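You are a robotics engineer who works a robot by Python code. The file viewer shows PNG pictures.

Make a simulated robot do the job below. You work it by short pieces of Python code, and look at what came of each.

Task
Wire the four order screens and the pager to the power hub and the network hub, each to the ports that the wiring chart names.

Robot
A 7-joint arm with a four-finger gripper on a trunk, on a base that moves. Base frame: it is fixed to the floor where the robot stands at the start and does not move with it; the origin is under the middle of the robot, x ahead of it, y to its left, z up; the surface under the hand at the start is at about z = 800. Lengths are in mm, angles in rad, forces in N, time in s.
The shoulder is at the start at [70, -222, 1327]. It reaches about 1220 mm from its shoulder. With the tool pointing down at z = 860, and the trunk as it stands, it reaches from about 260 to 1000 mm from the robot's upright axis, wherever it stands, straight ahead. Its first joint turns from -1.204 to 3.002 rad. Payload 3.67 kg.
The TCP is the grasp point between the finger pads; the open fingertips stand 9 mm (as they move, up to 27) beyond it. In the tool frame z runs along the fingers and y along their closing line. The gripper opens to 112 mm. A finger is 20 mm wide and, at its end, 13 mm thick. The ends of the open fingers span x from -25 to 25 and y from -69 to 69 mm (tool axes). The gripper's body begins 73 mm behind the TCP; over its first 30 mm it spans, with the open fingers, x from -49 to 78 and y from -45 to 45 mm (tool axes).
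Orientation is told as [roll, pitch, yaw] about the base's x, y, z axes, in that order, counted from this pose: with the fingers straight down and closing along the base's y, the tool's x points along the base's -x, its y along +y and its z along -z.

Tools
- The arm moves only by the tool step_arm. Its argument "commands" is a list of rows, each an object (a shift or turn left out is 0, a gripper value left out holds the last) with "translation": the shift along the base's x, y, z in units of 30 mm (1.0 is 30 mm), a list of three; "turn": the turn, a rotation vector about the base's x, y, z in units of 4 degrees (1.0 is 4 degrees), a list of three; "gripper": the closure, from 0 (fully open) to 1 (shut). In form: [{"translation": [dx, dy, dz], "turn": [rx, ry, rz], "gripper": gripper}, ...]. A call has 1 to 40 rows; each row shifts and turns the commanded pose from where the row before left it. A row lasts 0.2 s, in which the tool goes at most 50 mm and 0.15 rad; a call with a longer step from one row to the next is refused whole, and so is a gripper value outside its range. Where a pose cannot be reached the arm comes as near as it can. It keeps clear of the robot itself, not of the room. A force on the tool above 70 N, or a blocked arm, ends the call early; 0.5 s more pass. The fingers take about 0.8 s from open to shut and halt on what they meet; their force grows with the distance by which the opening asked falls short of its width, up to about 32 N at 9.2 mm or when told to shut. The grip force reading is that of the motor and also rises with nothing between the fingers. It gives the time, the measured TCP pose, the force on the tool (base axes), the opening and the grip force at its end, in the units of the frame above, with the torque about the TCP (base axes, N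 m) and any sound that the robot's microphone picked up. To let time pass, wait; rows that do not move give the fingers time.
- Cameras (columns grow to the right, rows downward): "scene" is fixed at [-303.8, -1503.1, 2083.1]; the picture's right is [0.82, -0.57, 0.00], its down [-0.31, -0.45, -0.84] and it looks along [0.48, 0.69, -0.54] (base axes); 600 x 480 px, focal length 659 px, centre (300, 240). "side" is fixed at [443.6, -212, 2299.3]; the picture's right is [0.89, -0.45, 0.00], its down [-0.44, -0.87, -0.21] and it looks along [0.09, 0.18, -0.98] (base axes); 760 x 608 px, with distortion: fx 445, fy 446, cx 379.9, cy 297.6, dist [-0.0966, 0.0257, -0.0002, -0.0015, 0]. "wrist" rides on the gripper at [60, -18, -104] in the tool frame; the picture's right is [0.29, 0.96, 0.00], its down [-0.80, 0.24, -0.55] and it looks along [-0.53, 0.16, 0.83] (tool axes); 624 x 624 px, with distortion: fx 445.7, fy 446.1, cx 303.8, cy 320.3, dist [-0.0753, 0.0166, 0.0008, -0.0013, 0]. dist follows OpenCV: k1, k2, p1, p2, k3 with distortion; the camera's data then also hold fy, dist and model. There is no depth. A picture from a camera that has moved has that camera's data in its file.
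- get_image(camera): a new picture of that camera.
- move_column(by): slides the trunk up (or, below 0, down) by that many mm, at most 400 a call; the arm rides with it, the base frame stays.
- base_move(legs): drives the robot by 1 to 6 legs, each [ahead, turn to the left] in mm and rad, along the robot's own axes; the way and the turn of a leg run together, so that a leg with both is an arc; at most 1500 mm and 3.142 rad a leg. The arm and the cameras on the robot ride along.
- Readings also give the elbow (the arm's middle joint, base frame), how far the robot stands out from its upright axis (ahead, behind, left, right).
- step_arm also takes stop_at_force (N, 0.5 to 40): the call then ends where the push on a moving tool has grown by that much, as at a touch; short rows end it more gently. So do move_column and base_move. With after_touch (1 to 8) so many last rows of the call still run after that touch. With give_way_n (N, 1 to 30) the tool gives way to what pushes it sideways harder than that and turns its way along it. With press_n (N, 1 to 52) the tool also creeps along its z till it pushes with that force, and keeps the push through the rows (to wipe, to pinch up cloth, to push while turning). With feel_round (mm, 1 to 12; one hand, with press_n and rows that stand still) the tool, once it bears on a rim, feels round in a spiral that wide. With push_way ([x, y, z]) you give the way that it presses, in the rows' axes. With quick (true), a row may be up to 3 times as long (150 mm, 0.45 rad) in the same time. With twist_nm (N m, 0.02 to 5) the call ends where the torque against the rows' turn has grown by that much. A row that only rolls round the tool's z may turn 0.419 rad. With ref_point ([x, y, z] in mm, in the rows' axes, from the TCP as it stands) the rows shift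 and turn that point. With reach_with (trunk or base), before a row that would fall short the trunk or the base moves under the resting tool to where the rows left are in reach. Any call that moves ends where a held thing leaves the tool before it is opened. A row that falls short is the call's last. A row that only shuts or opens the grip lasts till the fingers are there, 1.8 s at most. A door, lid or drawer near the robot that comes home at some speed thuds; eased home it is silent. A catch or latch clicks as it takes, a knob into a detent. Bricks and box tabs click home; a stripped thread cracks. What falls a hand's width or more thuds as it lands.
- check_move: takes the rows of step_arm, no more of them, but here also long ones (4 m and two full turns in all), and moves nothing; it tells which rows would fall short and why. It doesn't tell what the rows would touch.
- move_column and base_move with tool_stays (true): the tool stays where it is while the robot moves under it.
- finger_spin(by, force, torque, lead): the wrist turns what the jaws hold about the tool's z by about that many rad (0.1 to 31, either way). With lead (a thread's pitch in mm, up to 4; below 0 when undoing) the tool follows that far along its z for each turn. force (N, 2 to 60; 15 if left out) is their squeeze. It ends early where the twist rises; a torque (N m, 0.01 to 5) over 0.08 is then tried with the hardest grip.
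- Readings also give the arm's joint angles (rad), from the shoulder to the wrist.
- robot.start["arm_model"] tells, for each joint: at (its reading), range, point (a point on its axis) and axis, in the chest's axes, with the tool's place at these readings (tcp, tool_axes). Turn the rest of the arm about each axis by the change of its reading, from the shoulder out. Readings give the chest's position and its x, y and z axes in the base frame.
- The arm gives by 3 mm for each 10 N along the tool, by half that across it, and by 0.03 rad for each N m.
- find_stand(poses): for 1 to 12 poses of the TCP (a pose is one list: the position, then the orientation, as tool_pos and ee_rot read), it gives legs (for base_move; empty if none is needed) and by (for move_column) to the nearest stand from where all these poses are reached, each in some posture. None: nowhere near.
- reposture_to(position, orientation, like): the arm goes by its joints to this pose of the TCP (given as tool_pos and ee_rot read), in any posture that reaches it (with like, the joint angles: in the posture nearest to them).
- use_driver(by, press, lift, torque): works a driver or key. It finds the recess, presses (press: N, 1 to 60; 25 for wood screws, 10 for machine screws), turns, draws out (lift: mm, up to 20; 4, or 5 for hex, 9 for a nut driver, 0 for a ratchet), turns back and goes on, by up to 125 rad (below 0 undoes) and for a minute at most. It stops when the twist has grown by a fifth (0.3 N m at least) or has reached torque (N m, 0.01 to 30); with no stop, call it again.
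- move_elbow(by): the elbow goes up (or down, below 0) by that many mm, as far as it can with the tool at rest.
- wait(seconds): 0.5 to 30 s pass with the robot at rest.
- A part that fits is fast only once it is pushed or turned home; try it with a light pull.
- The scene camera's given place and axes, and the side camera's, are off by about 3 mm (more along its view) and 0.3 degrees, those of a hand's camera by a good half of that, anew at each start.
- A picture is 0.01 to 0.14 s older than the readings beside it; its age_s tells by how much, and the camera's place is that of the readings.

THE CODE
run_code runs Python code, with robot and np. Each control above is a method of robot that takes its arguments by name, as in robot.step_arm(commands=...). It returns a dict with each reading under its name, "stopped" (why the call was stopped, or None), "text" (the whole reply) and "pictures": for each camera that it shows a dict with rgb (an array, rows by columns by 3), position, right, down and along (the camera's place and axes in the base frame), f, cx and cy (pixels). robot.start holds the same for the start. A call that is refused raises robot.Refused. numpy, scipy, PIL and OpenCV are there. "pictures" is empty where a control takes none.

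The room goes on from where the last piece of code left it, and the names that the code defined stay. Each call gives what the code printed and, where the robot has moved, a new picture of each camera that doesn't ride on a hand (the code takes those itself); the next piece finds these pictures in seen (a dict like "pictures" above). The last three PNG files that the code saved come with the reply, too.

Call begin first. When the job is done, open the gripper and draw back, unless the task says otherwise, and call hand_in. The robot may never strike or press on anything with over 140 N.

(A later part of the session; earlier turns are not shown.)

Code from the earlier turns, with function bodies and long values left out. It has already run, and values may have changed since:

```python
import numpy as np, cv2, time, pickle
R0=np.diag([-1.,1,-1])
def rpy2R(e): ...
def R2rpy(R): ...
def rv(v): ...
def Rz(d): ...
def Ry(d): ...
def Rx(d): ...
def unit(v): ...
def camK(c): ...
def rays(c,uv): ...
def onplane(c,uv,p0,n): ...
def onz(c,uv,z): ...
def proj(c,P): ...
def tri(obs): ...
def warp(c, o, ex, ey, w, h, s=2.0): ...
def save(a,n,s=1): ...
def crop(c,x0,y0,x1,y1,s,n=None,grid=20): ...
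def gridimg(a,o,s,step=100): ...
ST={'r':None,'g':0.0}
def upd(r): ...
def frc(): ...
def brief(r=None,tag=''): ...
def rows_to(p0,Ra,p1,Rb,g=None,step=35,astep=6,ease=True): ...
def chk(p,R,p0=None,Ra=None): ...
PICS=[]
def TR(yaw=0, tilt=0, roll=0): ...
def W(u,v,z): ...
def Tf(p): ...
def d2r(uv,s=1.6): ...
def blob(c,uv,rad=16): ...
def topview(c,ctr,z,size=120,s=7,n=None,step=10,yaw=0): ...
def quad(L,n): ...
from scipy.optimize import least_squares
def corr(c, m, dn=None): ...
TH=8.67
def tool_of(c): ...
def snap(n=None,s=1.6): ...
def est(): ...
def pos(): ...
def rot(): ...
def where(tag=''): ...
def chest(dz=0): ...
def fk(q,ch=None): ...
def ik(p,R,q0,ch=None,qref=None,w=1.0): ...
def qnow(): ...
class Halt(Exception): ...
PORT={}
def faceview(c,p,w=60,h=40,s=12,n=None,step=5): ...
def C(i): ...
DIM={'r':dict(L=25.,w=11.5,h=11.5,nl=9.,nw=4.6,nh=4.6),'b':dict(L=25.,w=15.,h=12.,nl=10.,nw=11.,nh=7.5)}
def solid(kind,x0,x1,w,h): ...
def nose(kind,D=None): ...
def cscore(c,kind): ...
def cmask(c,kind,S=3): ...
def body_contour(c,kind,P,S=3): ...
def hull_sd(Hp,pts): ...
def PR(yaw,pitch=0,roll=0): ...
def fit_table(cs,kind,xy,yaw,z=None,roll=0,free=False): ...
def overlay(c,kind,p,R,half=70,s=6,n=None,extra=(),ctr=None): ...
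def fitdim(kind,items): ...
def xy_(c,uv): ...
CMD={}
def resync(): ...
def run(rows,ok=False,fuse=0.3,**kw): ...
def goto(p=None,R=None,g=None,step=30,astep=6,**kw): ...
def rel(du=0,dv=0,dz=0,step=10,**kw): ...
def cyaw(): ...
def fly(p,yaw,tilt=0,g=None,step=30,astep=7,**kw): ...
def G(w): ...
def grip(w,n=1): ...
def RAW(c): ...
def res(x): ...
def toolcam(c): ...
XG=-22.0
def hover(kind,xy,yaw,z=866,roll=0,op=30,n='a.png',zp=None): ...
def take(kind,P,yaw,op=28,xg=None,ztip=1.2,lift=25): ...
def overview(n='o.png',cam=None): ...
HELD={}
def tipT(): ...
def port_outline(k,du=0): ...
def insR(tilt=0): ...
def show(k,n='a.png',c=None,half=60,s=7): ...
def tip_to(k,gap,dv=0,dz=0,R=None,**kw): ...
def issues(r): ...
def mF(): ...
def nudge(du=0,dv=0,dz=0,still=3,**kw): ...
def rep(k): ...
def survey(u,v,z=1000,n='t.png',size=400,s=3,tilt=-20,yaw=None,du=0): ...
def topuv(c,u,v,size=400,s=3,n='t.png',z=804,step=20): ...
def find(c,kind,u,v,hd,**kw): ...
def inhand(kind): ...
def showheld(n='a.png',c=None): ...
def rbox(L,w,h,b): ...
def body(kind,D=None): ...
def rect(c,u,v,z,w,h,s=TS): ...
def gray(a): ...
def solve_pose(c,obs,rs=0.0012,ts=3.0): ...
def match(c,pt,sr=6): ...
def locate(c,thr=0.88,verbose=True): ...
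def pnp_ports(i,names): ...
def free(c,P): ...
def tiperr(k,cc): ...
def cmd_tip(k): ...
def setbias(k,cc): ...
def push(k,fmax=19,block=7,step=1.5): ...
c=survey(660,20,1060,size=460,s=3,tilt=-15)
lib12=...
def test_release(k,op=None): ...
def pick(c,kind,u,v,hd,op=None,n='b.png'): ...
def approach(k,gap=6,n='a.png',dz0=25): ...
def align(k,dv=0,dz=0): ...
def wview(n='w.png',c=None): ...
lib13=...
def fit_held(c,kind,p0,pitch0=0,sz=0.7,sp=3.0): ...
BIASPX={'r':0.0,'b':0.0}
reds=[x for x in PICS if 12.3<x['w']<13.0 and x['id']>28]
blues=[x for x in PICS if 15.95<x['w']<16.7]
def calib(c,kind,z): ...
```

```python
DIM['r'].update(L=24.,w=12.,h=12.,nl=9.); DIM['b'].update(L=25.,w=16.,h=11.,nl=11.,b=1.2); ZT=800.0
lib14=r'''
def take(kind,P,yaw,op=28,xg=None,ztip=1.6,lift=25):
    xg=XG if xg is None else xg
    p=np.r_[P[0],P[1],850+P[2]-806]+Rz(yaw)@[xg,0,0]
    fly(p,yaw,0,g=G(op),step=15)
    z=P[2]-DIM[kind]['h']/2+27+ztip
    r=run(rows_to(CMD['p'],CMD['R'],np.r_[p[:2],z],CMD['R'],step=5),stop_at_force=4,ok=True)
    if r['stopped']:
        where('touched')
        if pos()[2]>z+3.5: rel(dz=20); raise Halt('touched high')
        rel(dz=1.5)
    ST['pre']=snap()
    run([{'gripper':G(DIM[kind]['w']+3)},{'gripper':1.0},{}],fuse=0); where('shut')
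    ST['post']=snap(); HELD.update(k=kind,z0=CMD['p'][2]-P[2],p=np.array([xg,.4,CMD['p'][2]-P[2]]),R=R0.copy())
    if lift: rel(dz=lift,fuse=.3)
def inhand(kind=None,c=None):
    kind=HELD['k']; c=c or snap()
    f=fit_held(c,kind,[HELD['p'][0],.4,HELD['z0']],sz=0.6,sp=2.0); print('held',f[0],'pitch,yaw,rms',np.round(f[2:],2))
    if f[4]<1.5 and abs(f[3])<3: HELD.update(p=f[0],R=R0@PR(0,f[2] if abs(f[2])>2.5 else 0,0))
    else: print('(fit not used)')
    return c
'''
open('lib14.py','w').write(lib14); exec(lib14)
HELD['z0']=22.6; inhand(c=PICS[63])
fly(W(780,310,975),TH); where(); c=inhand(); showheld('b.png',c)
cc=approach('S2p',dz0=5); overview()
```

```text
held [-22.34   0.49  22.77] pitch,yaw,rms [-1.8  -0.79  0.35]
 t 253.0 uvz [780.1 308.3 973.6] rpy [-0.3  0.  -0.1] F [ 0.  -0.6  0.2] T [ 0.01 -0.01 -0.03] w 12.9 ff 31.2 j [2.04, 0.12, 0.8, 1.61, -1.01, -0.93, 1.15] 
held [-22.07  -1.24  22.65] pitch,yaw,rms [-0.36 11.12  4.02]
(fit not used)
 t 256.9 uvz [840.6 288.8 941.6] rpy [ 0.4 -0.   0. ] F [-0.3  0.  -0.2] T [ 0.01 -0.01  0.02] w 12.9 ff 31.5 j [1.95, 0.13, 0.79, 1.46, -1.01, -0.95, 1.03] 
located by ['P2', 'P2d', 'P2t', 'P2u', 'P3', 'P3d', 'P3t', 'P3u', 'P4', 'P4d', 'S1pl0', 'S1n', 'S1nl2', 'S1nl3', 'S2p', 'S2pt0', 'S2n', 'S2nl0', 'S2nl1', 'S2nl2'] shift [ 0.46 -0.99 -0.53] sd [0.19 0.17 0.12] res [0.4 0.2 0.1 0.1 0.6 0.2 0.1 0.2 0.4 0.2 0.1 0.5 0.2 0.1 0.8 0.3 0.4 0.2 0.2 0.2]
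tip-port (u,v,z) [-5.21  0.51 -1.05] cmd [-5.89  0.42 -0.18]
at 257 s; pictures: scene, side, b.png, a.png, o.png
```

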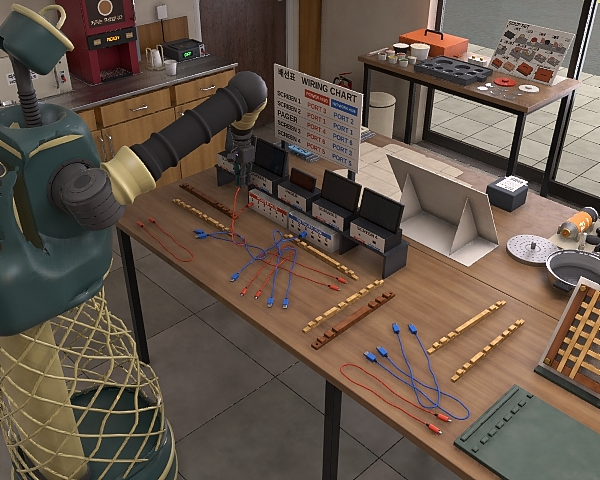

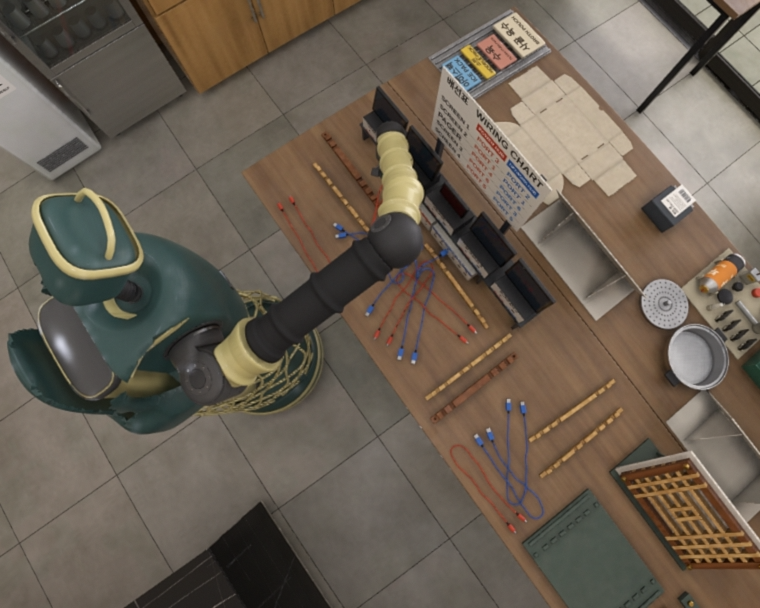

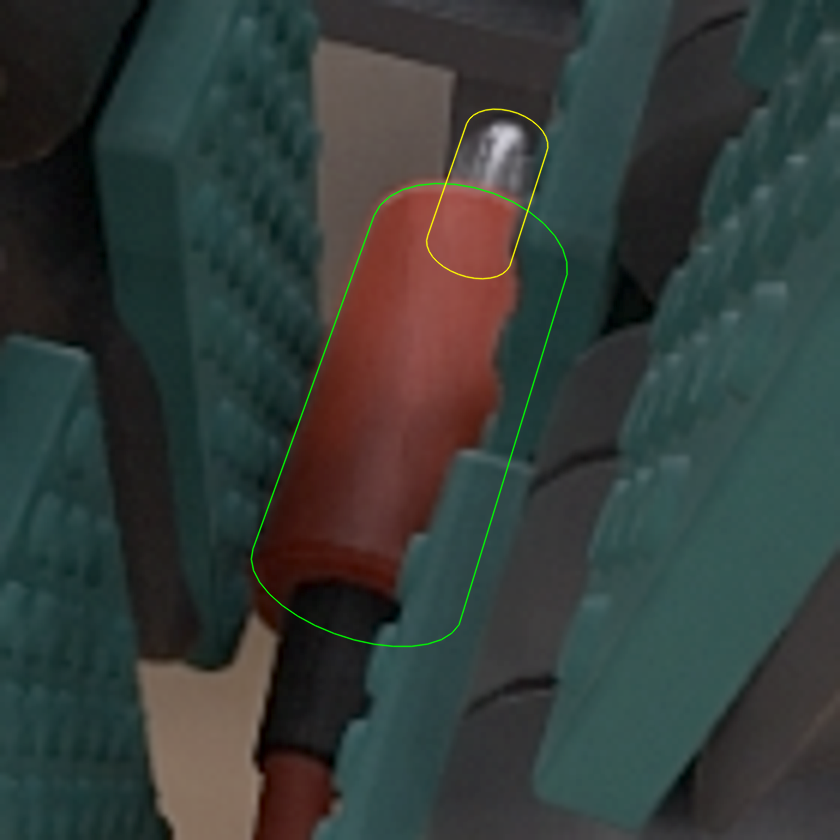

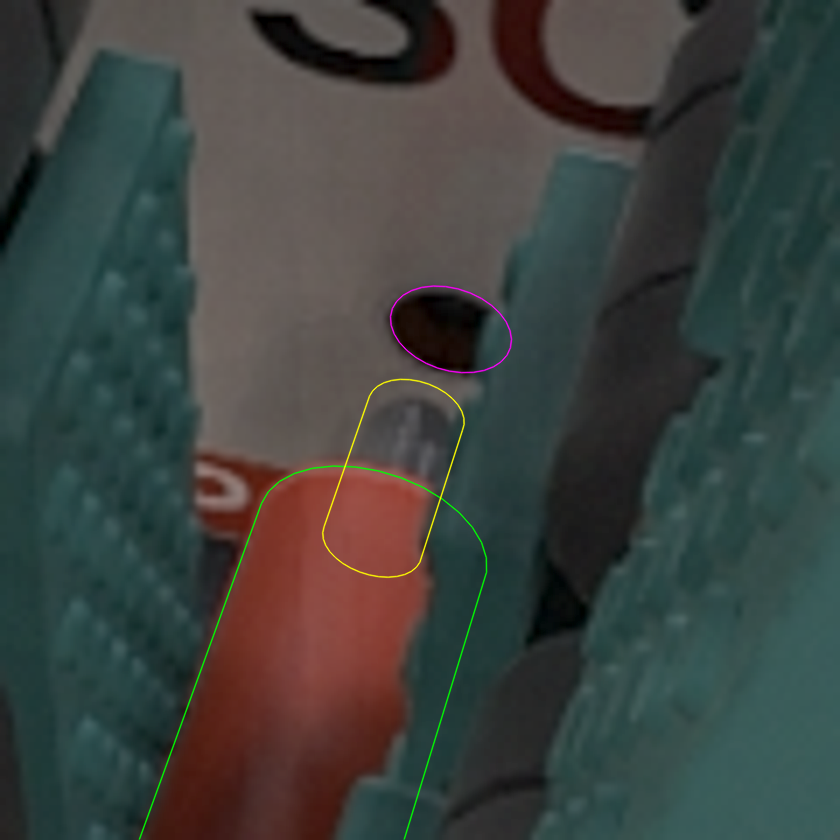

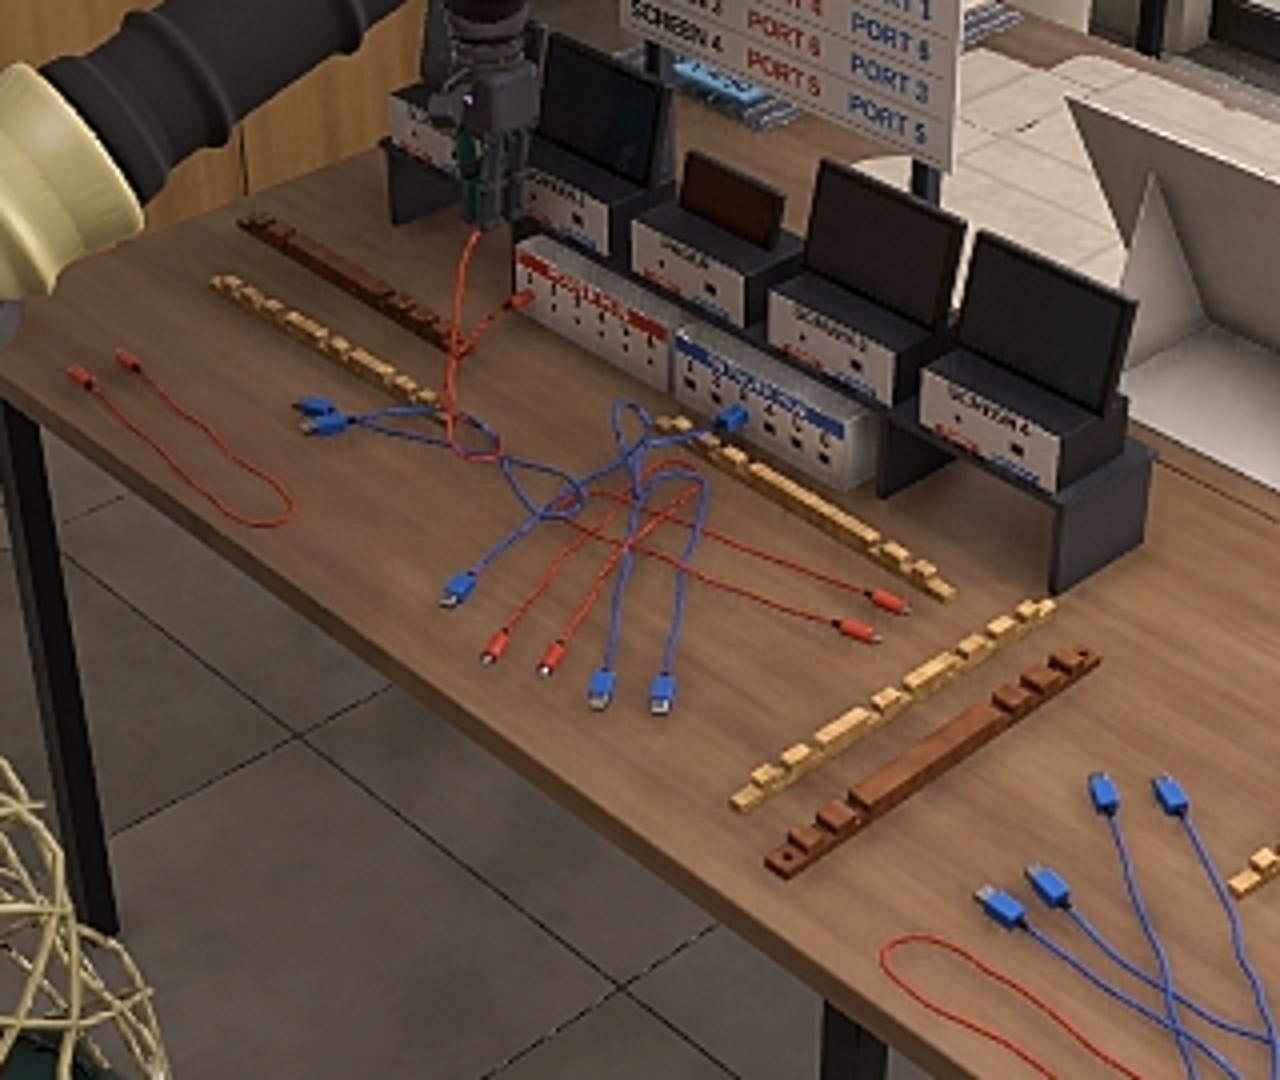

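```python
align('S2p'); ok=push('S2p'); print(ok)
if ok:
    test_release('S2p')
    fly(W(770,270,1000),TH,10,g=G(70)); c=wview()
    c=survey(660,150,1080,size=460,s=3,tilt=-15); where()
```

```text
cmd [-1. -0.  0.] depth~ -1.1 F [-0.4  0.5  0.5] w 12.9
  cmd [ 0.5 -0.   0. ] depth~ -0.1 F [-1.6  1.7  0.7] w 12.9
  cmd [ 2. -0.  0.] depth~ 0.8 F [-3.2  3.4  1. ] w 12.9
  cmd [3.5 0.5 0. ] depth~ 1.9 F [-4.2  2.   1.5] w 12.9
  cmd [5.  0.8 0. ] depth~ 3.2 F [-4.8 -1.6  1.7] w 12.9
  cmd [6.5 0.8 0. ] depth~ 3.1 F [-8.9 -1.   2.4] w 12.9
  cmd [8.  0.8 0. ] depth~ 4.8 F [-8.3  0.2  1.8] w 12.9
  >> ['heard: snap']
  cmd [9.5 0.8 0. ] depth~ 6.6 F [-7.6 -0.   1.6] w 12.9
  cmd [11.   0.8  0. ] depth~ 7.7 F [-8.6 -2.3  1.6] w 12.9
  cmd [12.5  0.5  0. ] depth~ 7.6 F [-12.8  -0.9   3. ] w 12.9
  cmd [14.   0.5  0.4] depth~ 7.2 F [-17.7   0.3   1.7] w 12.9
  (off by [-7.64 -1.07 -0.6 ] [ 0.02  0.91 -0.08] )
  cmd [15.5  0.5  0.4] depth~ 8.1 F [-19.4  -2.    2.4] w 12.9
True
pull test F [ 3.8 -2.7 -0.8] tip [8.  0.2 1. ]
released t 273.1 uvz [837.4 285.3 975.6] rpy [0.4 0.1 0.2] F [0.7 0.4 0.2] T [0.02 0.01 0.02] w 19.7 ff 0.0 j [1.99, 0.15, 0.81, 1.48, -1.0, -0.98, 1.02] 
 t 276.9 uvz [ 659.7  150.8 1079.9] rpy [-0.1 14.8 -0. ] F [ 0.2  1.3 -0.6] T [0.02 0.02 0.  ] w 111.5 ff 0.1 j [2.24, 0.46, 0.8, 1.94, -0.83, -1.14, 1.01]
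at 277 s; pictures: scene, side, w.png, t.png
```

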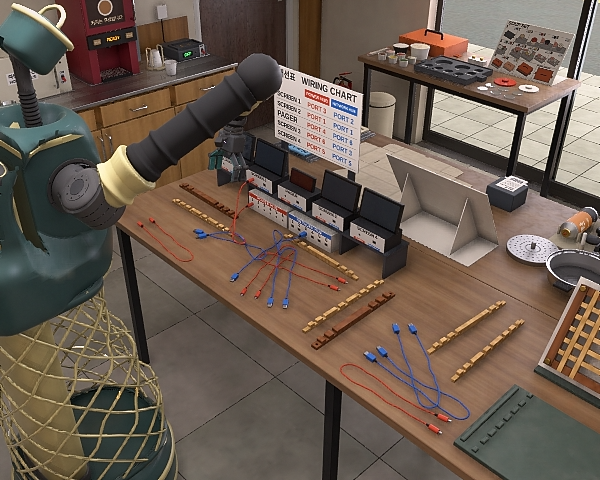

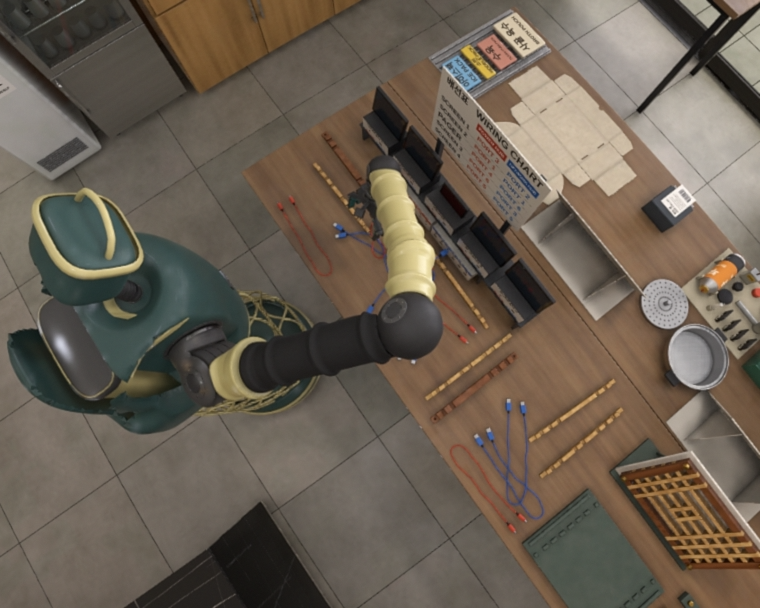

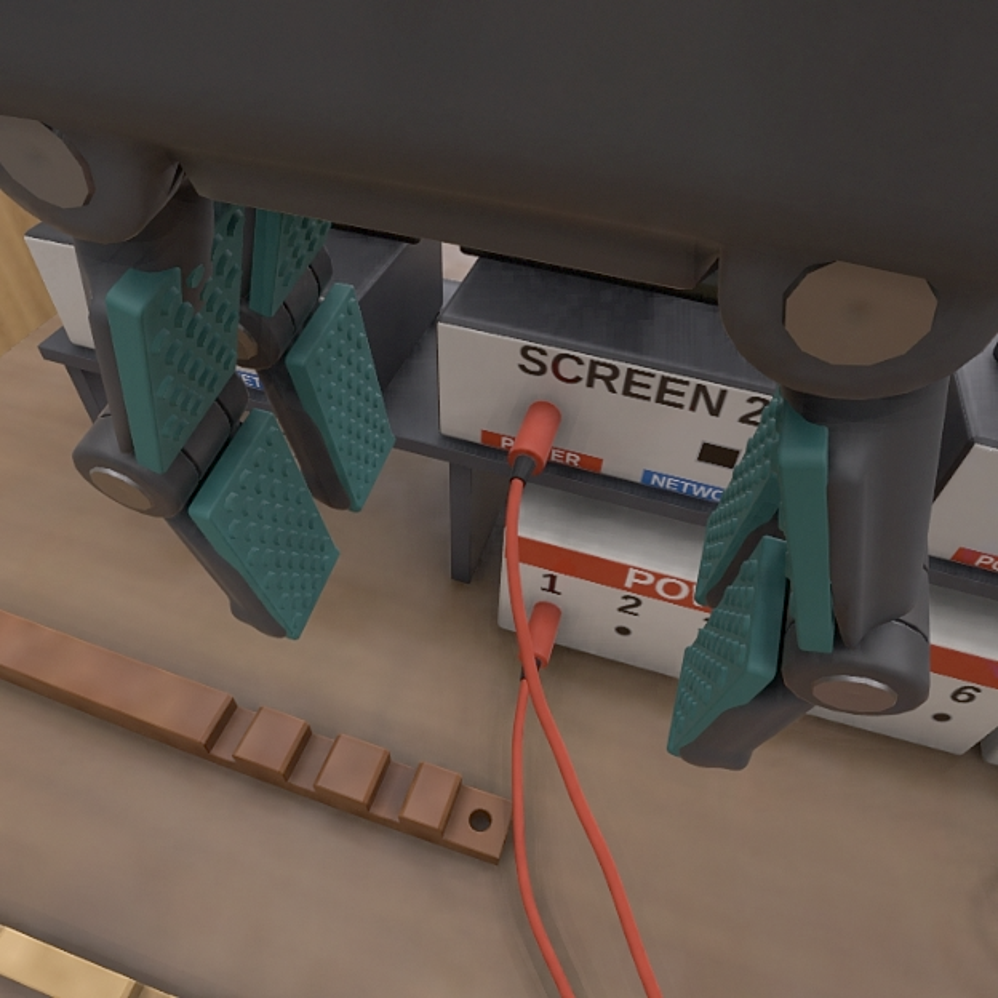

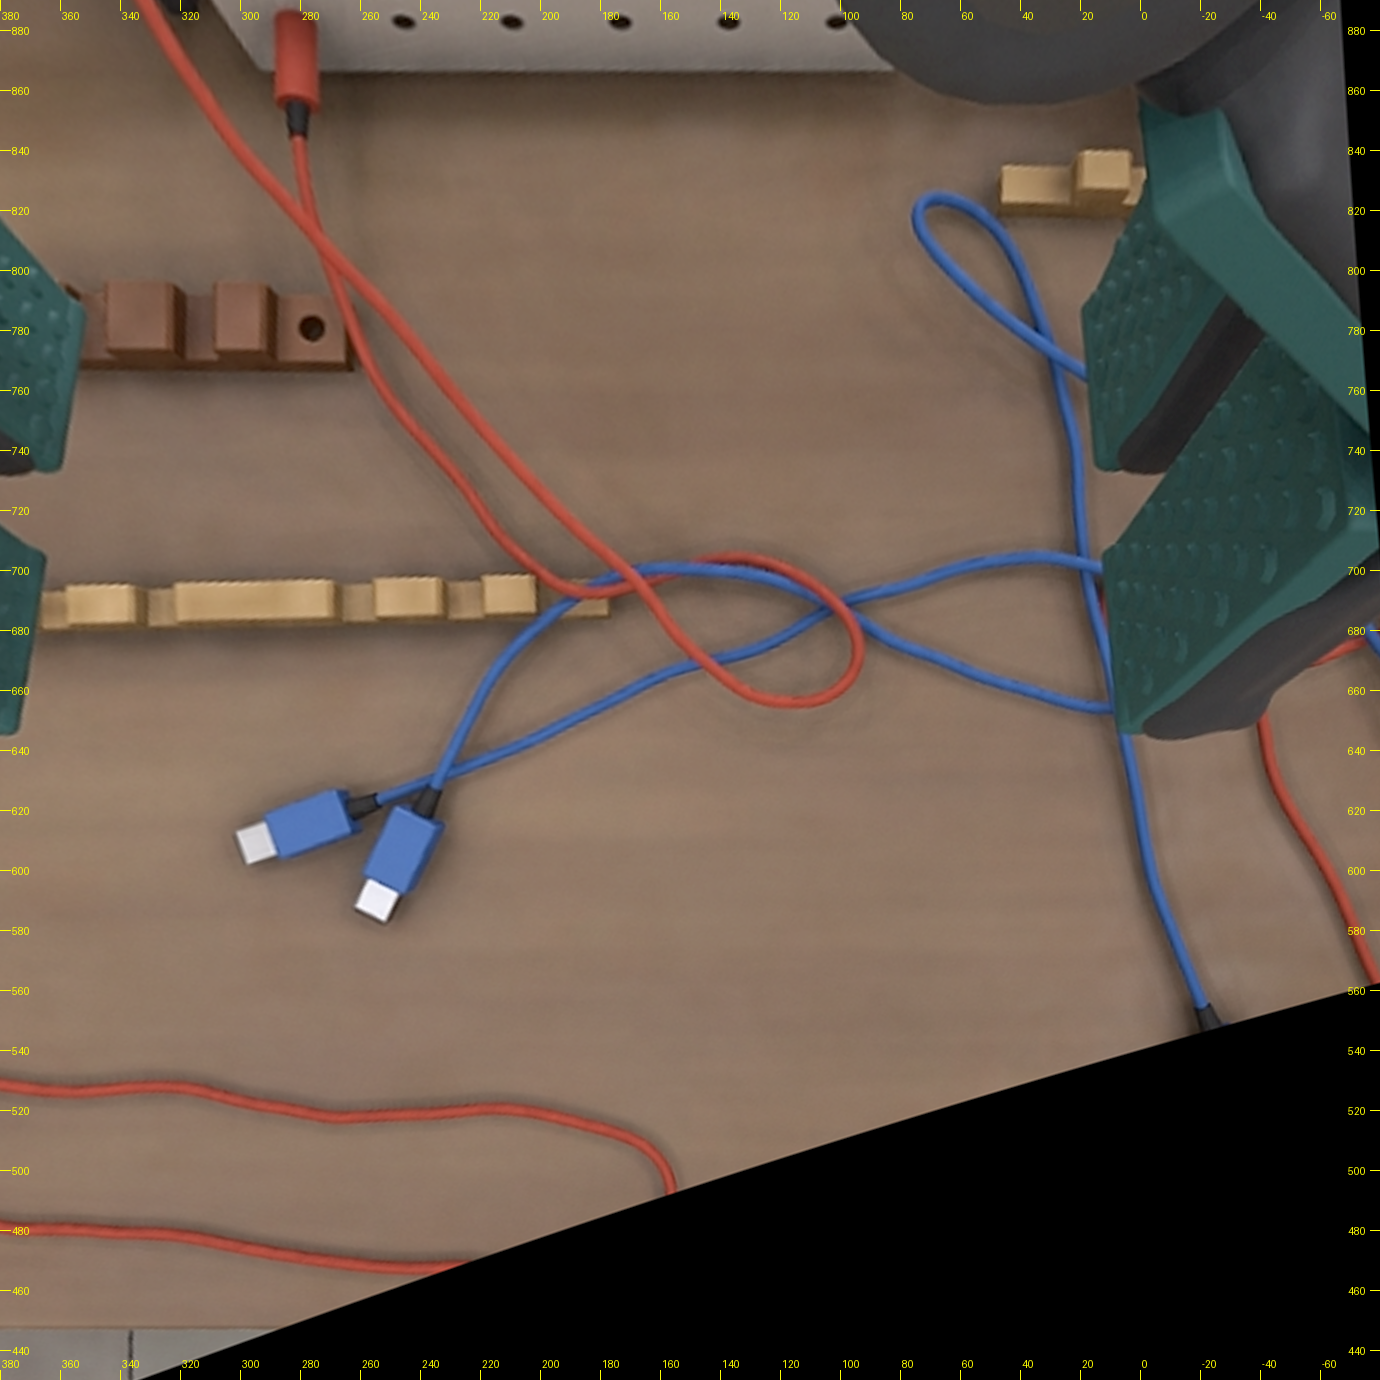

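```python
c=survey(520,420,1000,size=400,s=3,tilt=-15,n='t.png')
for u in (520,472):
    try: find(c,'r',u,460,92)
    except Exception as e: print(e)
```

```text
found uv [535.4 461.5 806. ] heading 84.8 rms 0.52
found uv [487.9 465.7 806. ] heading 84.9 rms 0.63
at 280 s; pictures: scene, side, t.png
```

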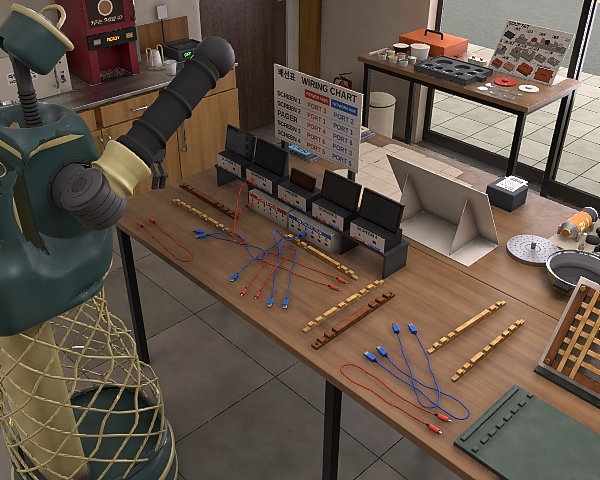

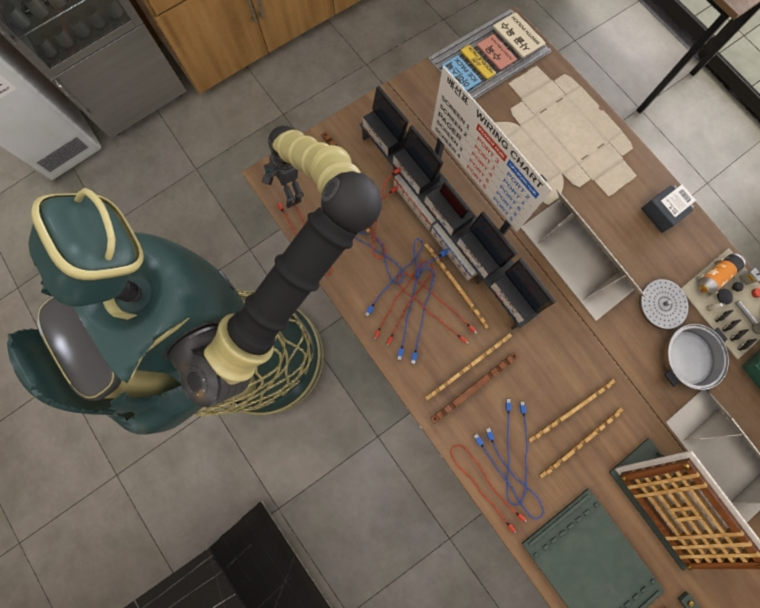

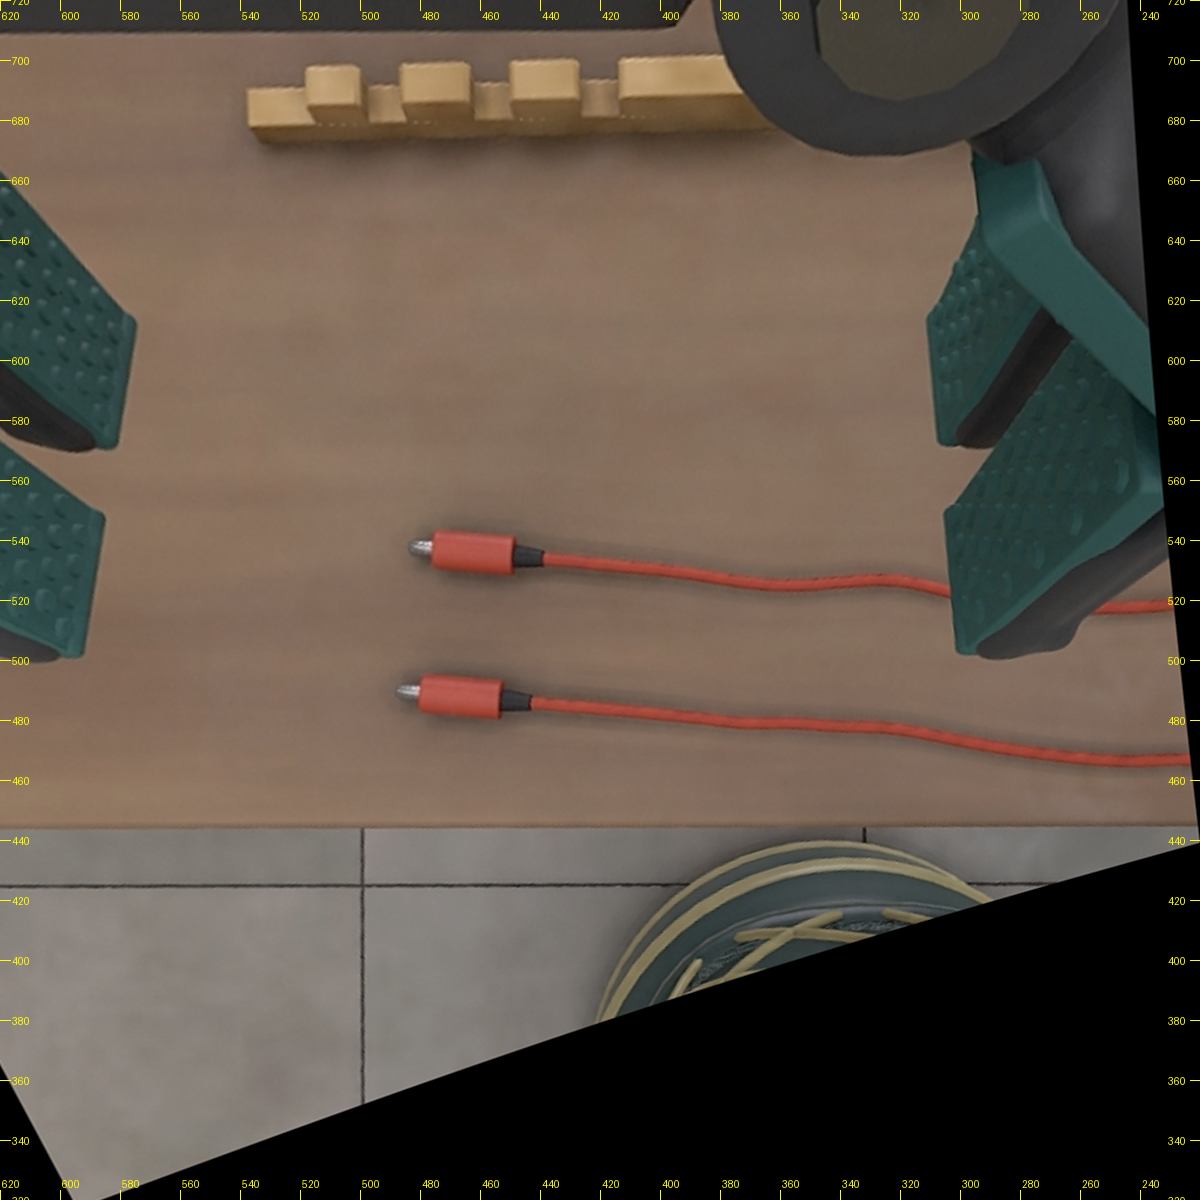

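```python
def overview(n='o.png',box=(110,130,430,380)):
    a=robot.get_image(camera='scene')['pictures']['scene']; crop(a,*box,4,n,grid=0)
pick(c,'r',535,461,85)
fly(W(580,480,960),70); where()
fly(W(770,470,990),TH); where(); c=inhand(); showheld('b.png',c)
cc=approach('S1p',dz0=10); overview()
```

```text
found uv [535.4 461.5 806. ] heading 84.8 rms 0.52
plug [460.17 538.48 806.  ] yaw 93.5 rms 0.71
shut t 288.1 uvz [533.4 440.2 827.3] rpy [-0.1  0.1 85.1] F [-0.3 -0.2 -0.2] T [0.   0.   0.04] w 12.7 ff 31.4 j [1.88, -0.15, 0.87, 1.86, -1.44, -0.78, 0.39] 
held [-23.73  -0.87  22.49] pitch,yaw,rms [0.4  8.   3.26]
(fit not used)
 t 291.3 uvz [580.3 478.8 959.8] rpy [ 0.2 -0.2 61.5] F [ 0.1 -0.1  0.5] T [-0.04 -0.01 -0.01] w 12.7 ff 32.0 j [2.01, -0.11, 1.01, 1.78, -1.18, -0.92, 0.58] 
 t 294.1 uvz [770.6 469.3 990.2] rpy [-0.1 -0.1 -0.3] F [-0.8 -1.1  0.5] T [0.   0.02 0.  ] w 12.8 ff 31.8 j [2.0, -0.13, 0.88, 1.38, -0.91, -1.01, 1.19] 
held [-24.12  -2.21  22.56] pitch,yaw,rms [ 0.05 15.84  3.67]
(fit not used)
 t 299.4 uvz [839.6 467.5 942.5] rpy [0.2 0.4 0.3] F [ 0.6  0.3 -0.2] T [ 0.04  0.02 -0.01] w 12.5 ff 32.1 j [1.86, -0.16, 0.86, 1.15, -0.92, -1.06, 1.05] 
located by ['S1p', 'S1pt0', 'S1n', 'S1nl0', 'S1nl1', 'S1nl2', 'S1nt0'] shift [ 1.92 -0.01 -0.56] sd [0.23 0.21 0.22] res [0.5 0.2 0.3 0.3 0.1 0.1 0. ]
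tip-port (u,v,z) [-5.35 -0.1   0.19] cmd [-6.34 -0.    0.14]
at 300 s; pictures: scene, side, b.png, a.png, o.png
```

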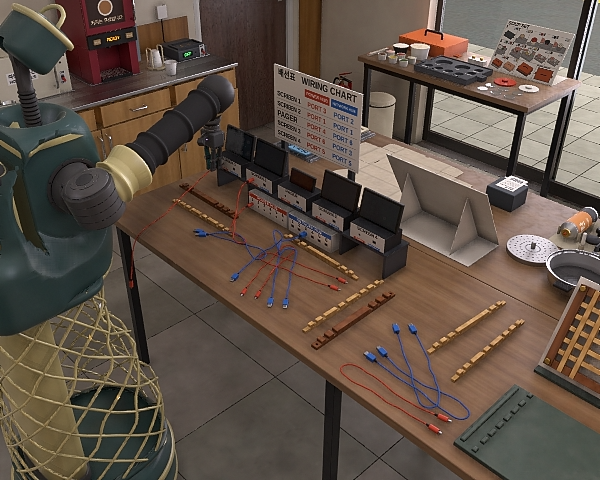

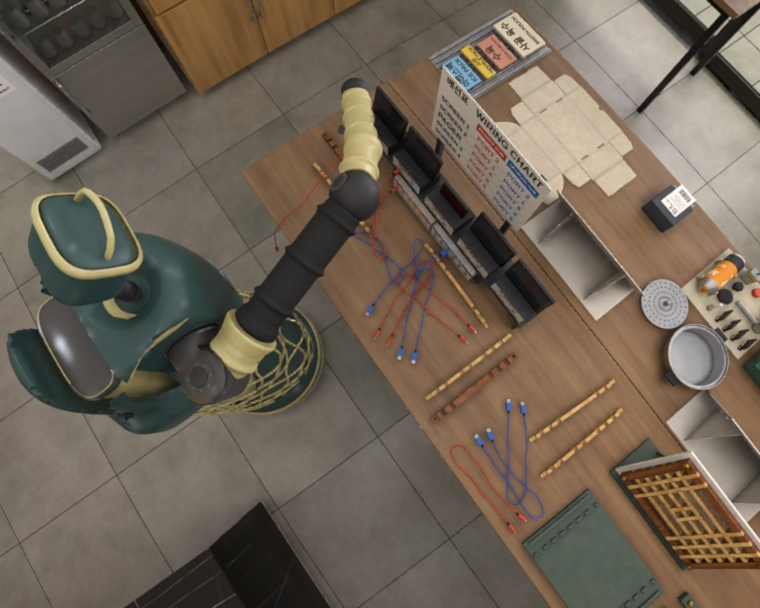

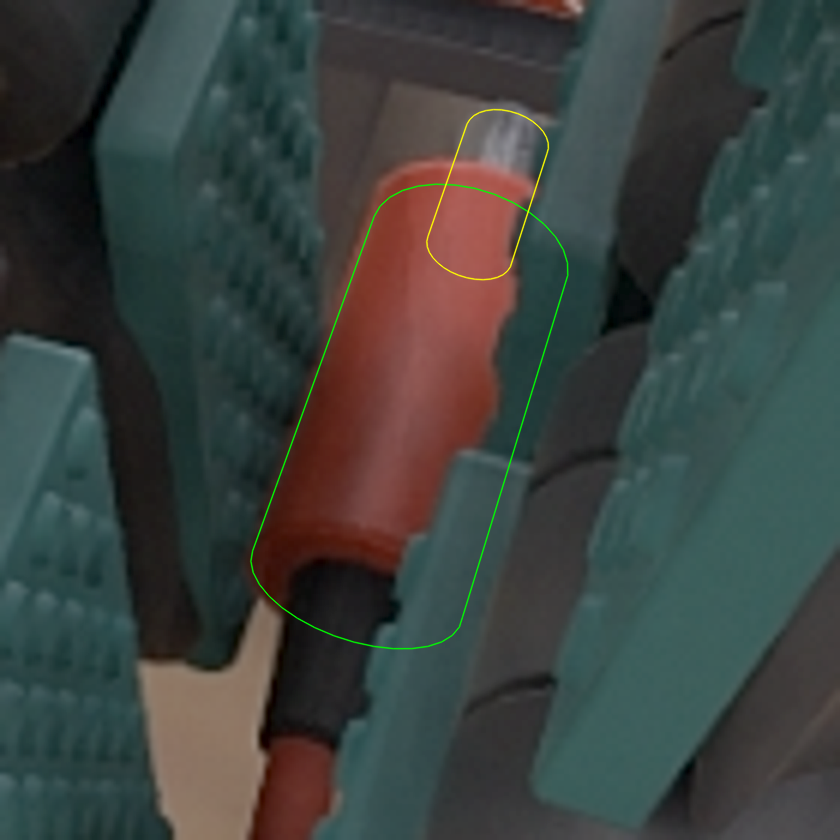

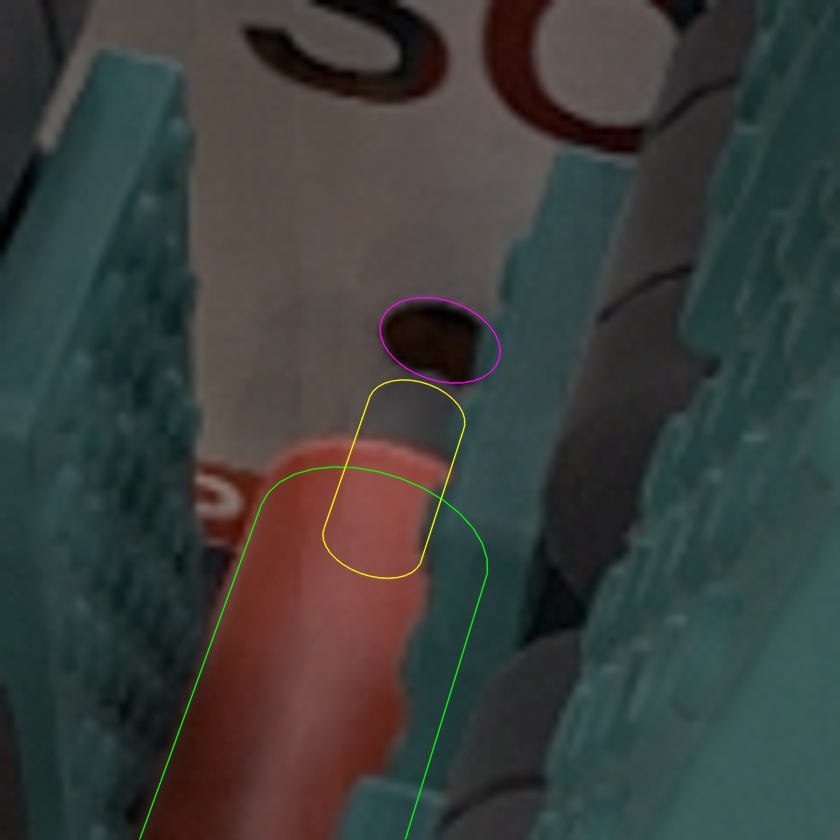

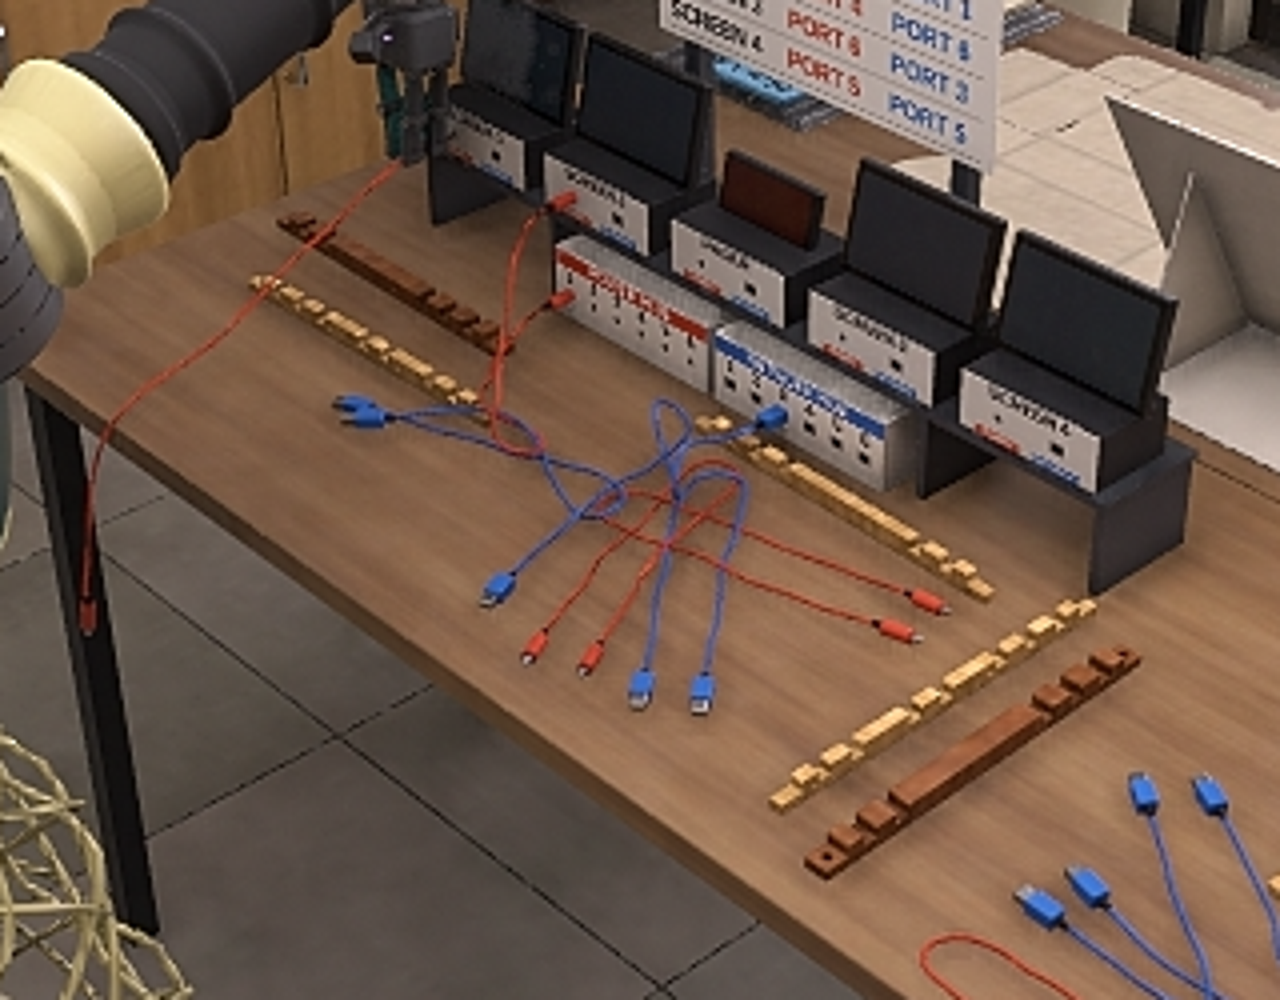

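```python
_cs=cscore
def cscore(c,kind):
    if kind=='r' and c.get('inhand'):
        a=c['rgb'].astype(np.float32); return (a[...,0]-2*a[...,1]+a[...,2])/(a.sum(2)+15)-0.12
    return _cs(c,kind)
_fh=fit_held
def fit_held(c,*a,**k):
    c=dict(c); c['inhand']=True; return _fh(c,*a,**k)
for i,z in ((37,22.4),(38,22.4),(39,22.4),(63,22.6),(64,22.6)):
    f=fit_held(PICS[i],'r',[-22,.4,z],sz=.6,sp=2); print(i,f[0],np.round(f[2:],2))
for x in [x for x in PICS[-8:] if x['w']<14]:
    f=fit_held(x,'r',[-22,.4,22.2],sz=.6,sp=2); print(x['id'],f[0],np.round(f[2:],2))
```

```text
37 [-22.87   0.67  22.04] [4.45 0.17 0.33]
38 [-22.83   0.83  21.95] [ 2.5  -0.44  0.82]
39 [-22.16   0.66  21.13] [ 2.89 -0.46  0.38]
63 [-22.21   0.7   22.46] [ 0.45 -0.77  0.37]
64 [-22.35   0.68  22.59] [-0.12 -0.86  0.43]
73 [-22.66   0.6   21.08] [ 3.26 -0.74  0.36]
74 [-23.34   0.58  21.94] [2.08 0.09 0.28]
75 [-23.65   0.57  22.17] [1.03 0.4  0.32]
76 [-23.41   0.63  22.  ] [4.27 0.58 0.31]
77 [-23.63   1.5   22.1 ] [0.37 5.33 0.97]
at 300 s; pictures: none, as the robot has not moved
```

```python
HELD.update(p=np.array([-23.5,.55,22.1]),R=R0.copy()); setbias('S1p',cc)
align('S1p'); ok=push('S1p'); print(ok)
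if ok:
    test_release('S1p')
    fly(W(770,460,1000),TH,10,g=G(70)); c=wview()
    c=survey(560,430,1020,size=400,s=3,tilt=-15); where()
```

```text
cmd [-1. -0.  0.] depth~ -1.2 F [-0.6 -0.3  0.2] w 12.5
  cmd [ 0.5 -0.   0. ] depth~ -0.2 F [-1.8 -2.3  1.6] w 12.5
  cmd [ 2.  -0.3  0. ] depth~ 1.1 F [-2.3 -3.4  1.5] w 12.5
  cmd [ 3.5 -0.8  0. ] depth~ 2.1 F [-3.5 -1.4  1.3] w 12.5
  cmd [ 5.  -0.8  0. ] depth~ 2.9 F [-5.6 -0.7  2.9] w 12.5
  cmd [ 6.5 -0.8  0.4] depth~ 4.2 F [-6.1 -1.3  1.8] w 12.5
  cmd [ 8.  -0.8  0.4] depth~ 4.9 F [-8.1 -0.9  1.9] w 12.5
  cmd [ 9.5 -0.8  0.4] depth~ 6.1 F [-8.8 -1.5  1.6] w 12.5
  >> ['heard: snap']
  cmd [11.  -0.8  0.4] depth~ 7.7 F [-8.6 -2.6  2.1] w 12.5
  cmd [12.5 -1.2  0.4] depth~ 9.2 F [-8.5 -2.   1.7] w 12.5
  cmd [14.  -1.2  0.4] depth~ 8.9 F [-13.2  -1.7   2.1] w 12.5
  cmd [15.5 -1.2  0.4] depth~ 9.3 F [-16.2  -2.5   2.1] w 12.5
  (off by [-8.79  0.37 -0.97] [-0.09  1.04  0.13] )
  cmd [17.  -1.6  0.4] depth~ 10.0 F [-18.2  -1.5   1.8] w 12.5
  (off by [-10.3    0.4   -0.88] [-0.13  1.11  0.11] )
  cmd [18.5 -1.6  0.4] depth~ 9.9 F [-22.4  -2.6   4.1] w 12.5
True
pull test F [3.5 4.3 0.1] tip [8.5 0.3 0.3]
released t 321.0 uvz [837.2 467.6 972.8] rpy [0.2 0.3 0.1] F [ 0.6  0.7 -0.5] T [-0.02  0.03 -0.01] w 19.6 ff 0.1 j [1.9, -0.15, 0.87, 1.17, -0.9, -1.08, 1.05] 
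 t 325.0 uvz [ 559.4  431.4 1022.5] rpy [ 0.4 15.   0.1] F [-0.   1.2  0. ] T [-0.   -0.03  0.01] w 111.5 ff 0.1 j [2.09, -0.01, 1.0, 1.82, -0.78, -0.98, 1.36]
at 325 s; pictures: scene, side, w.png, t.png
```

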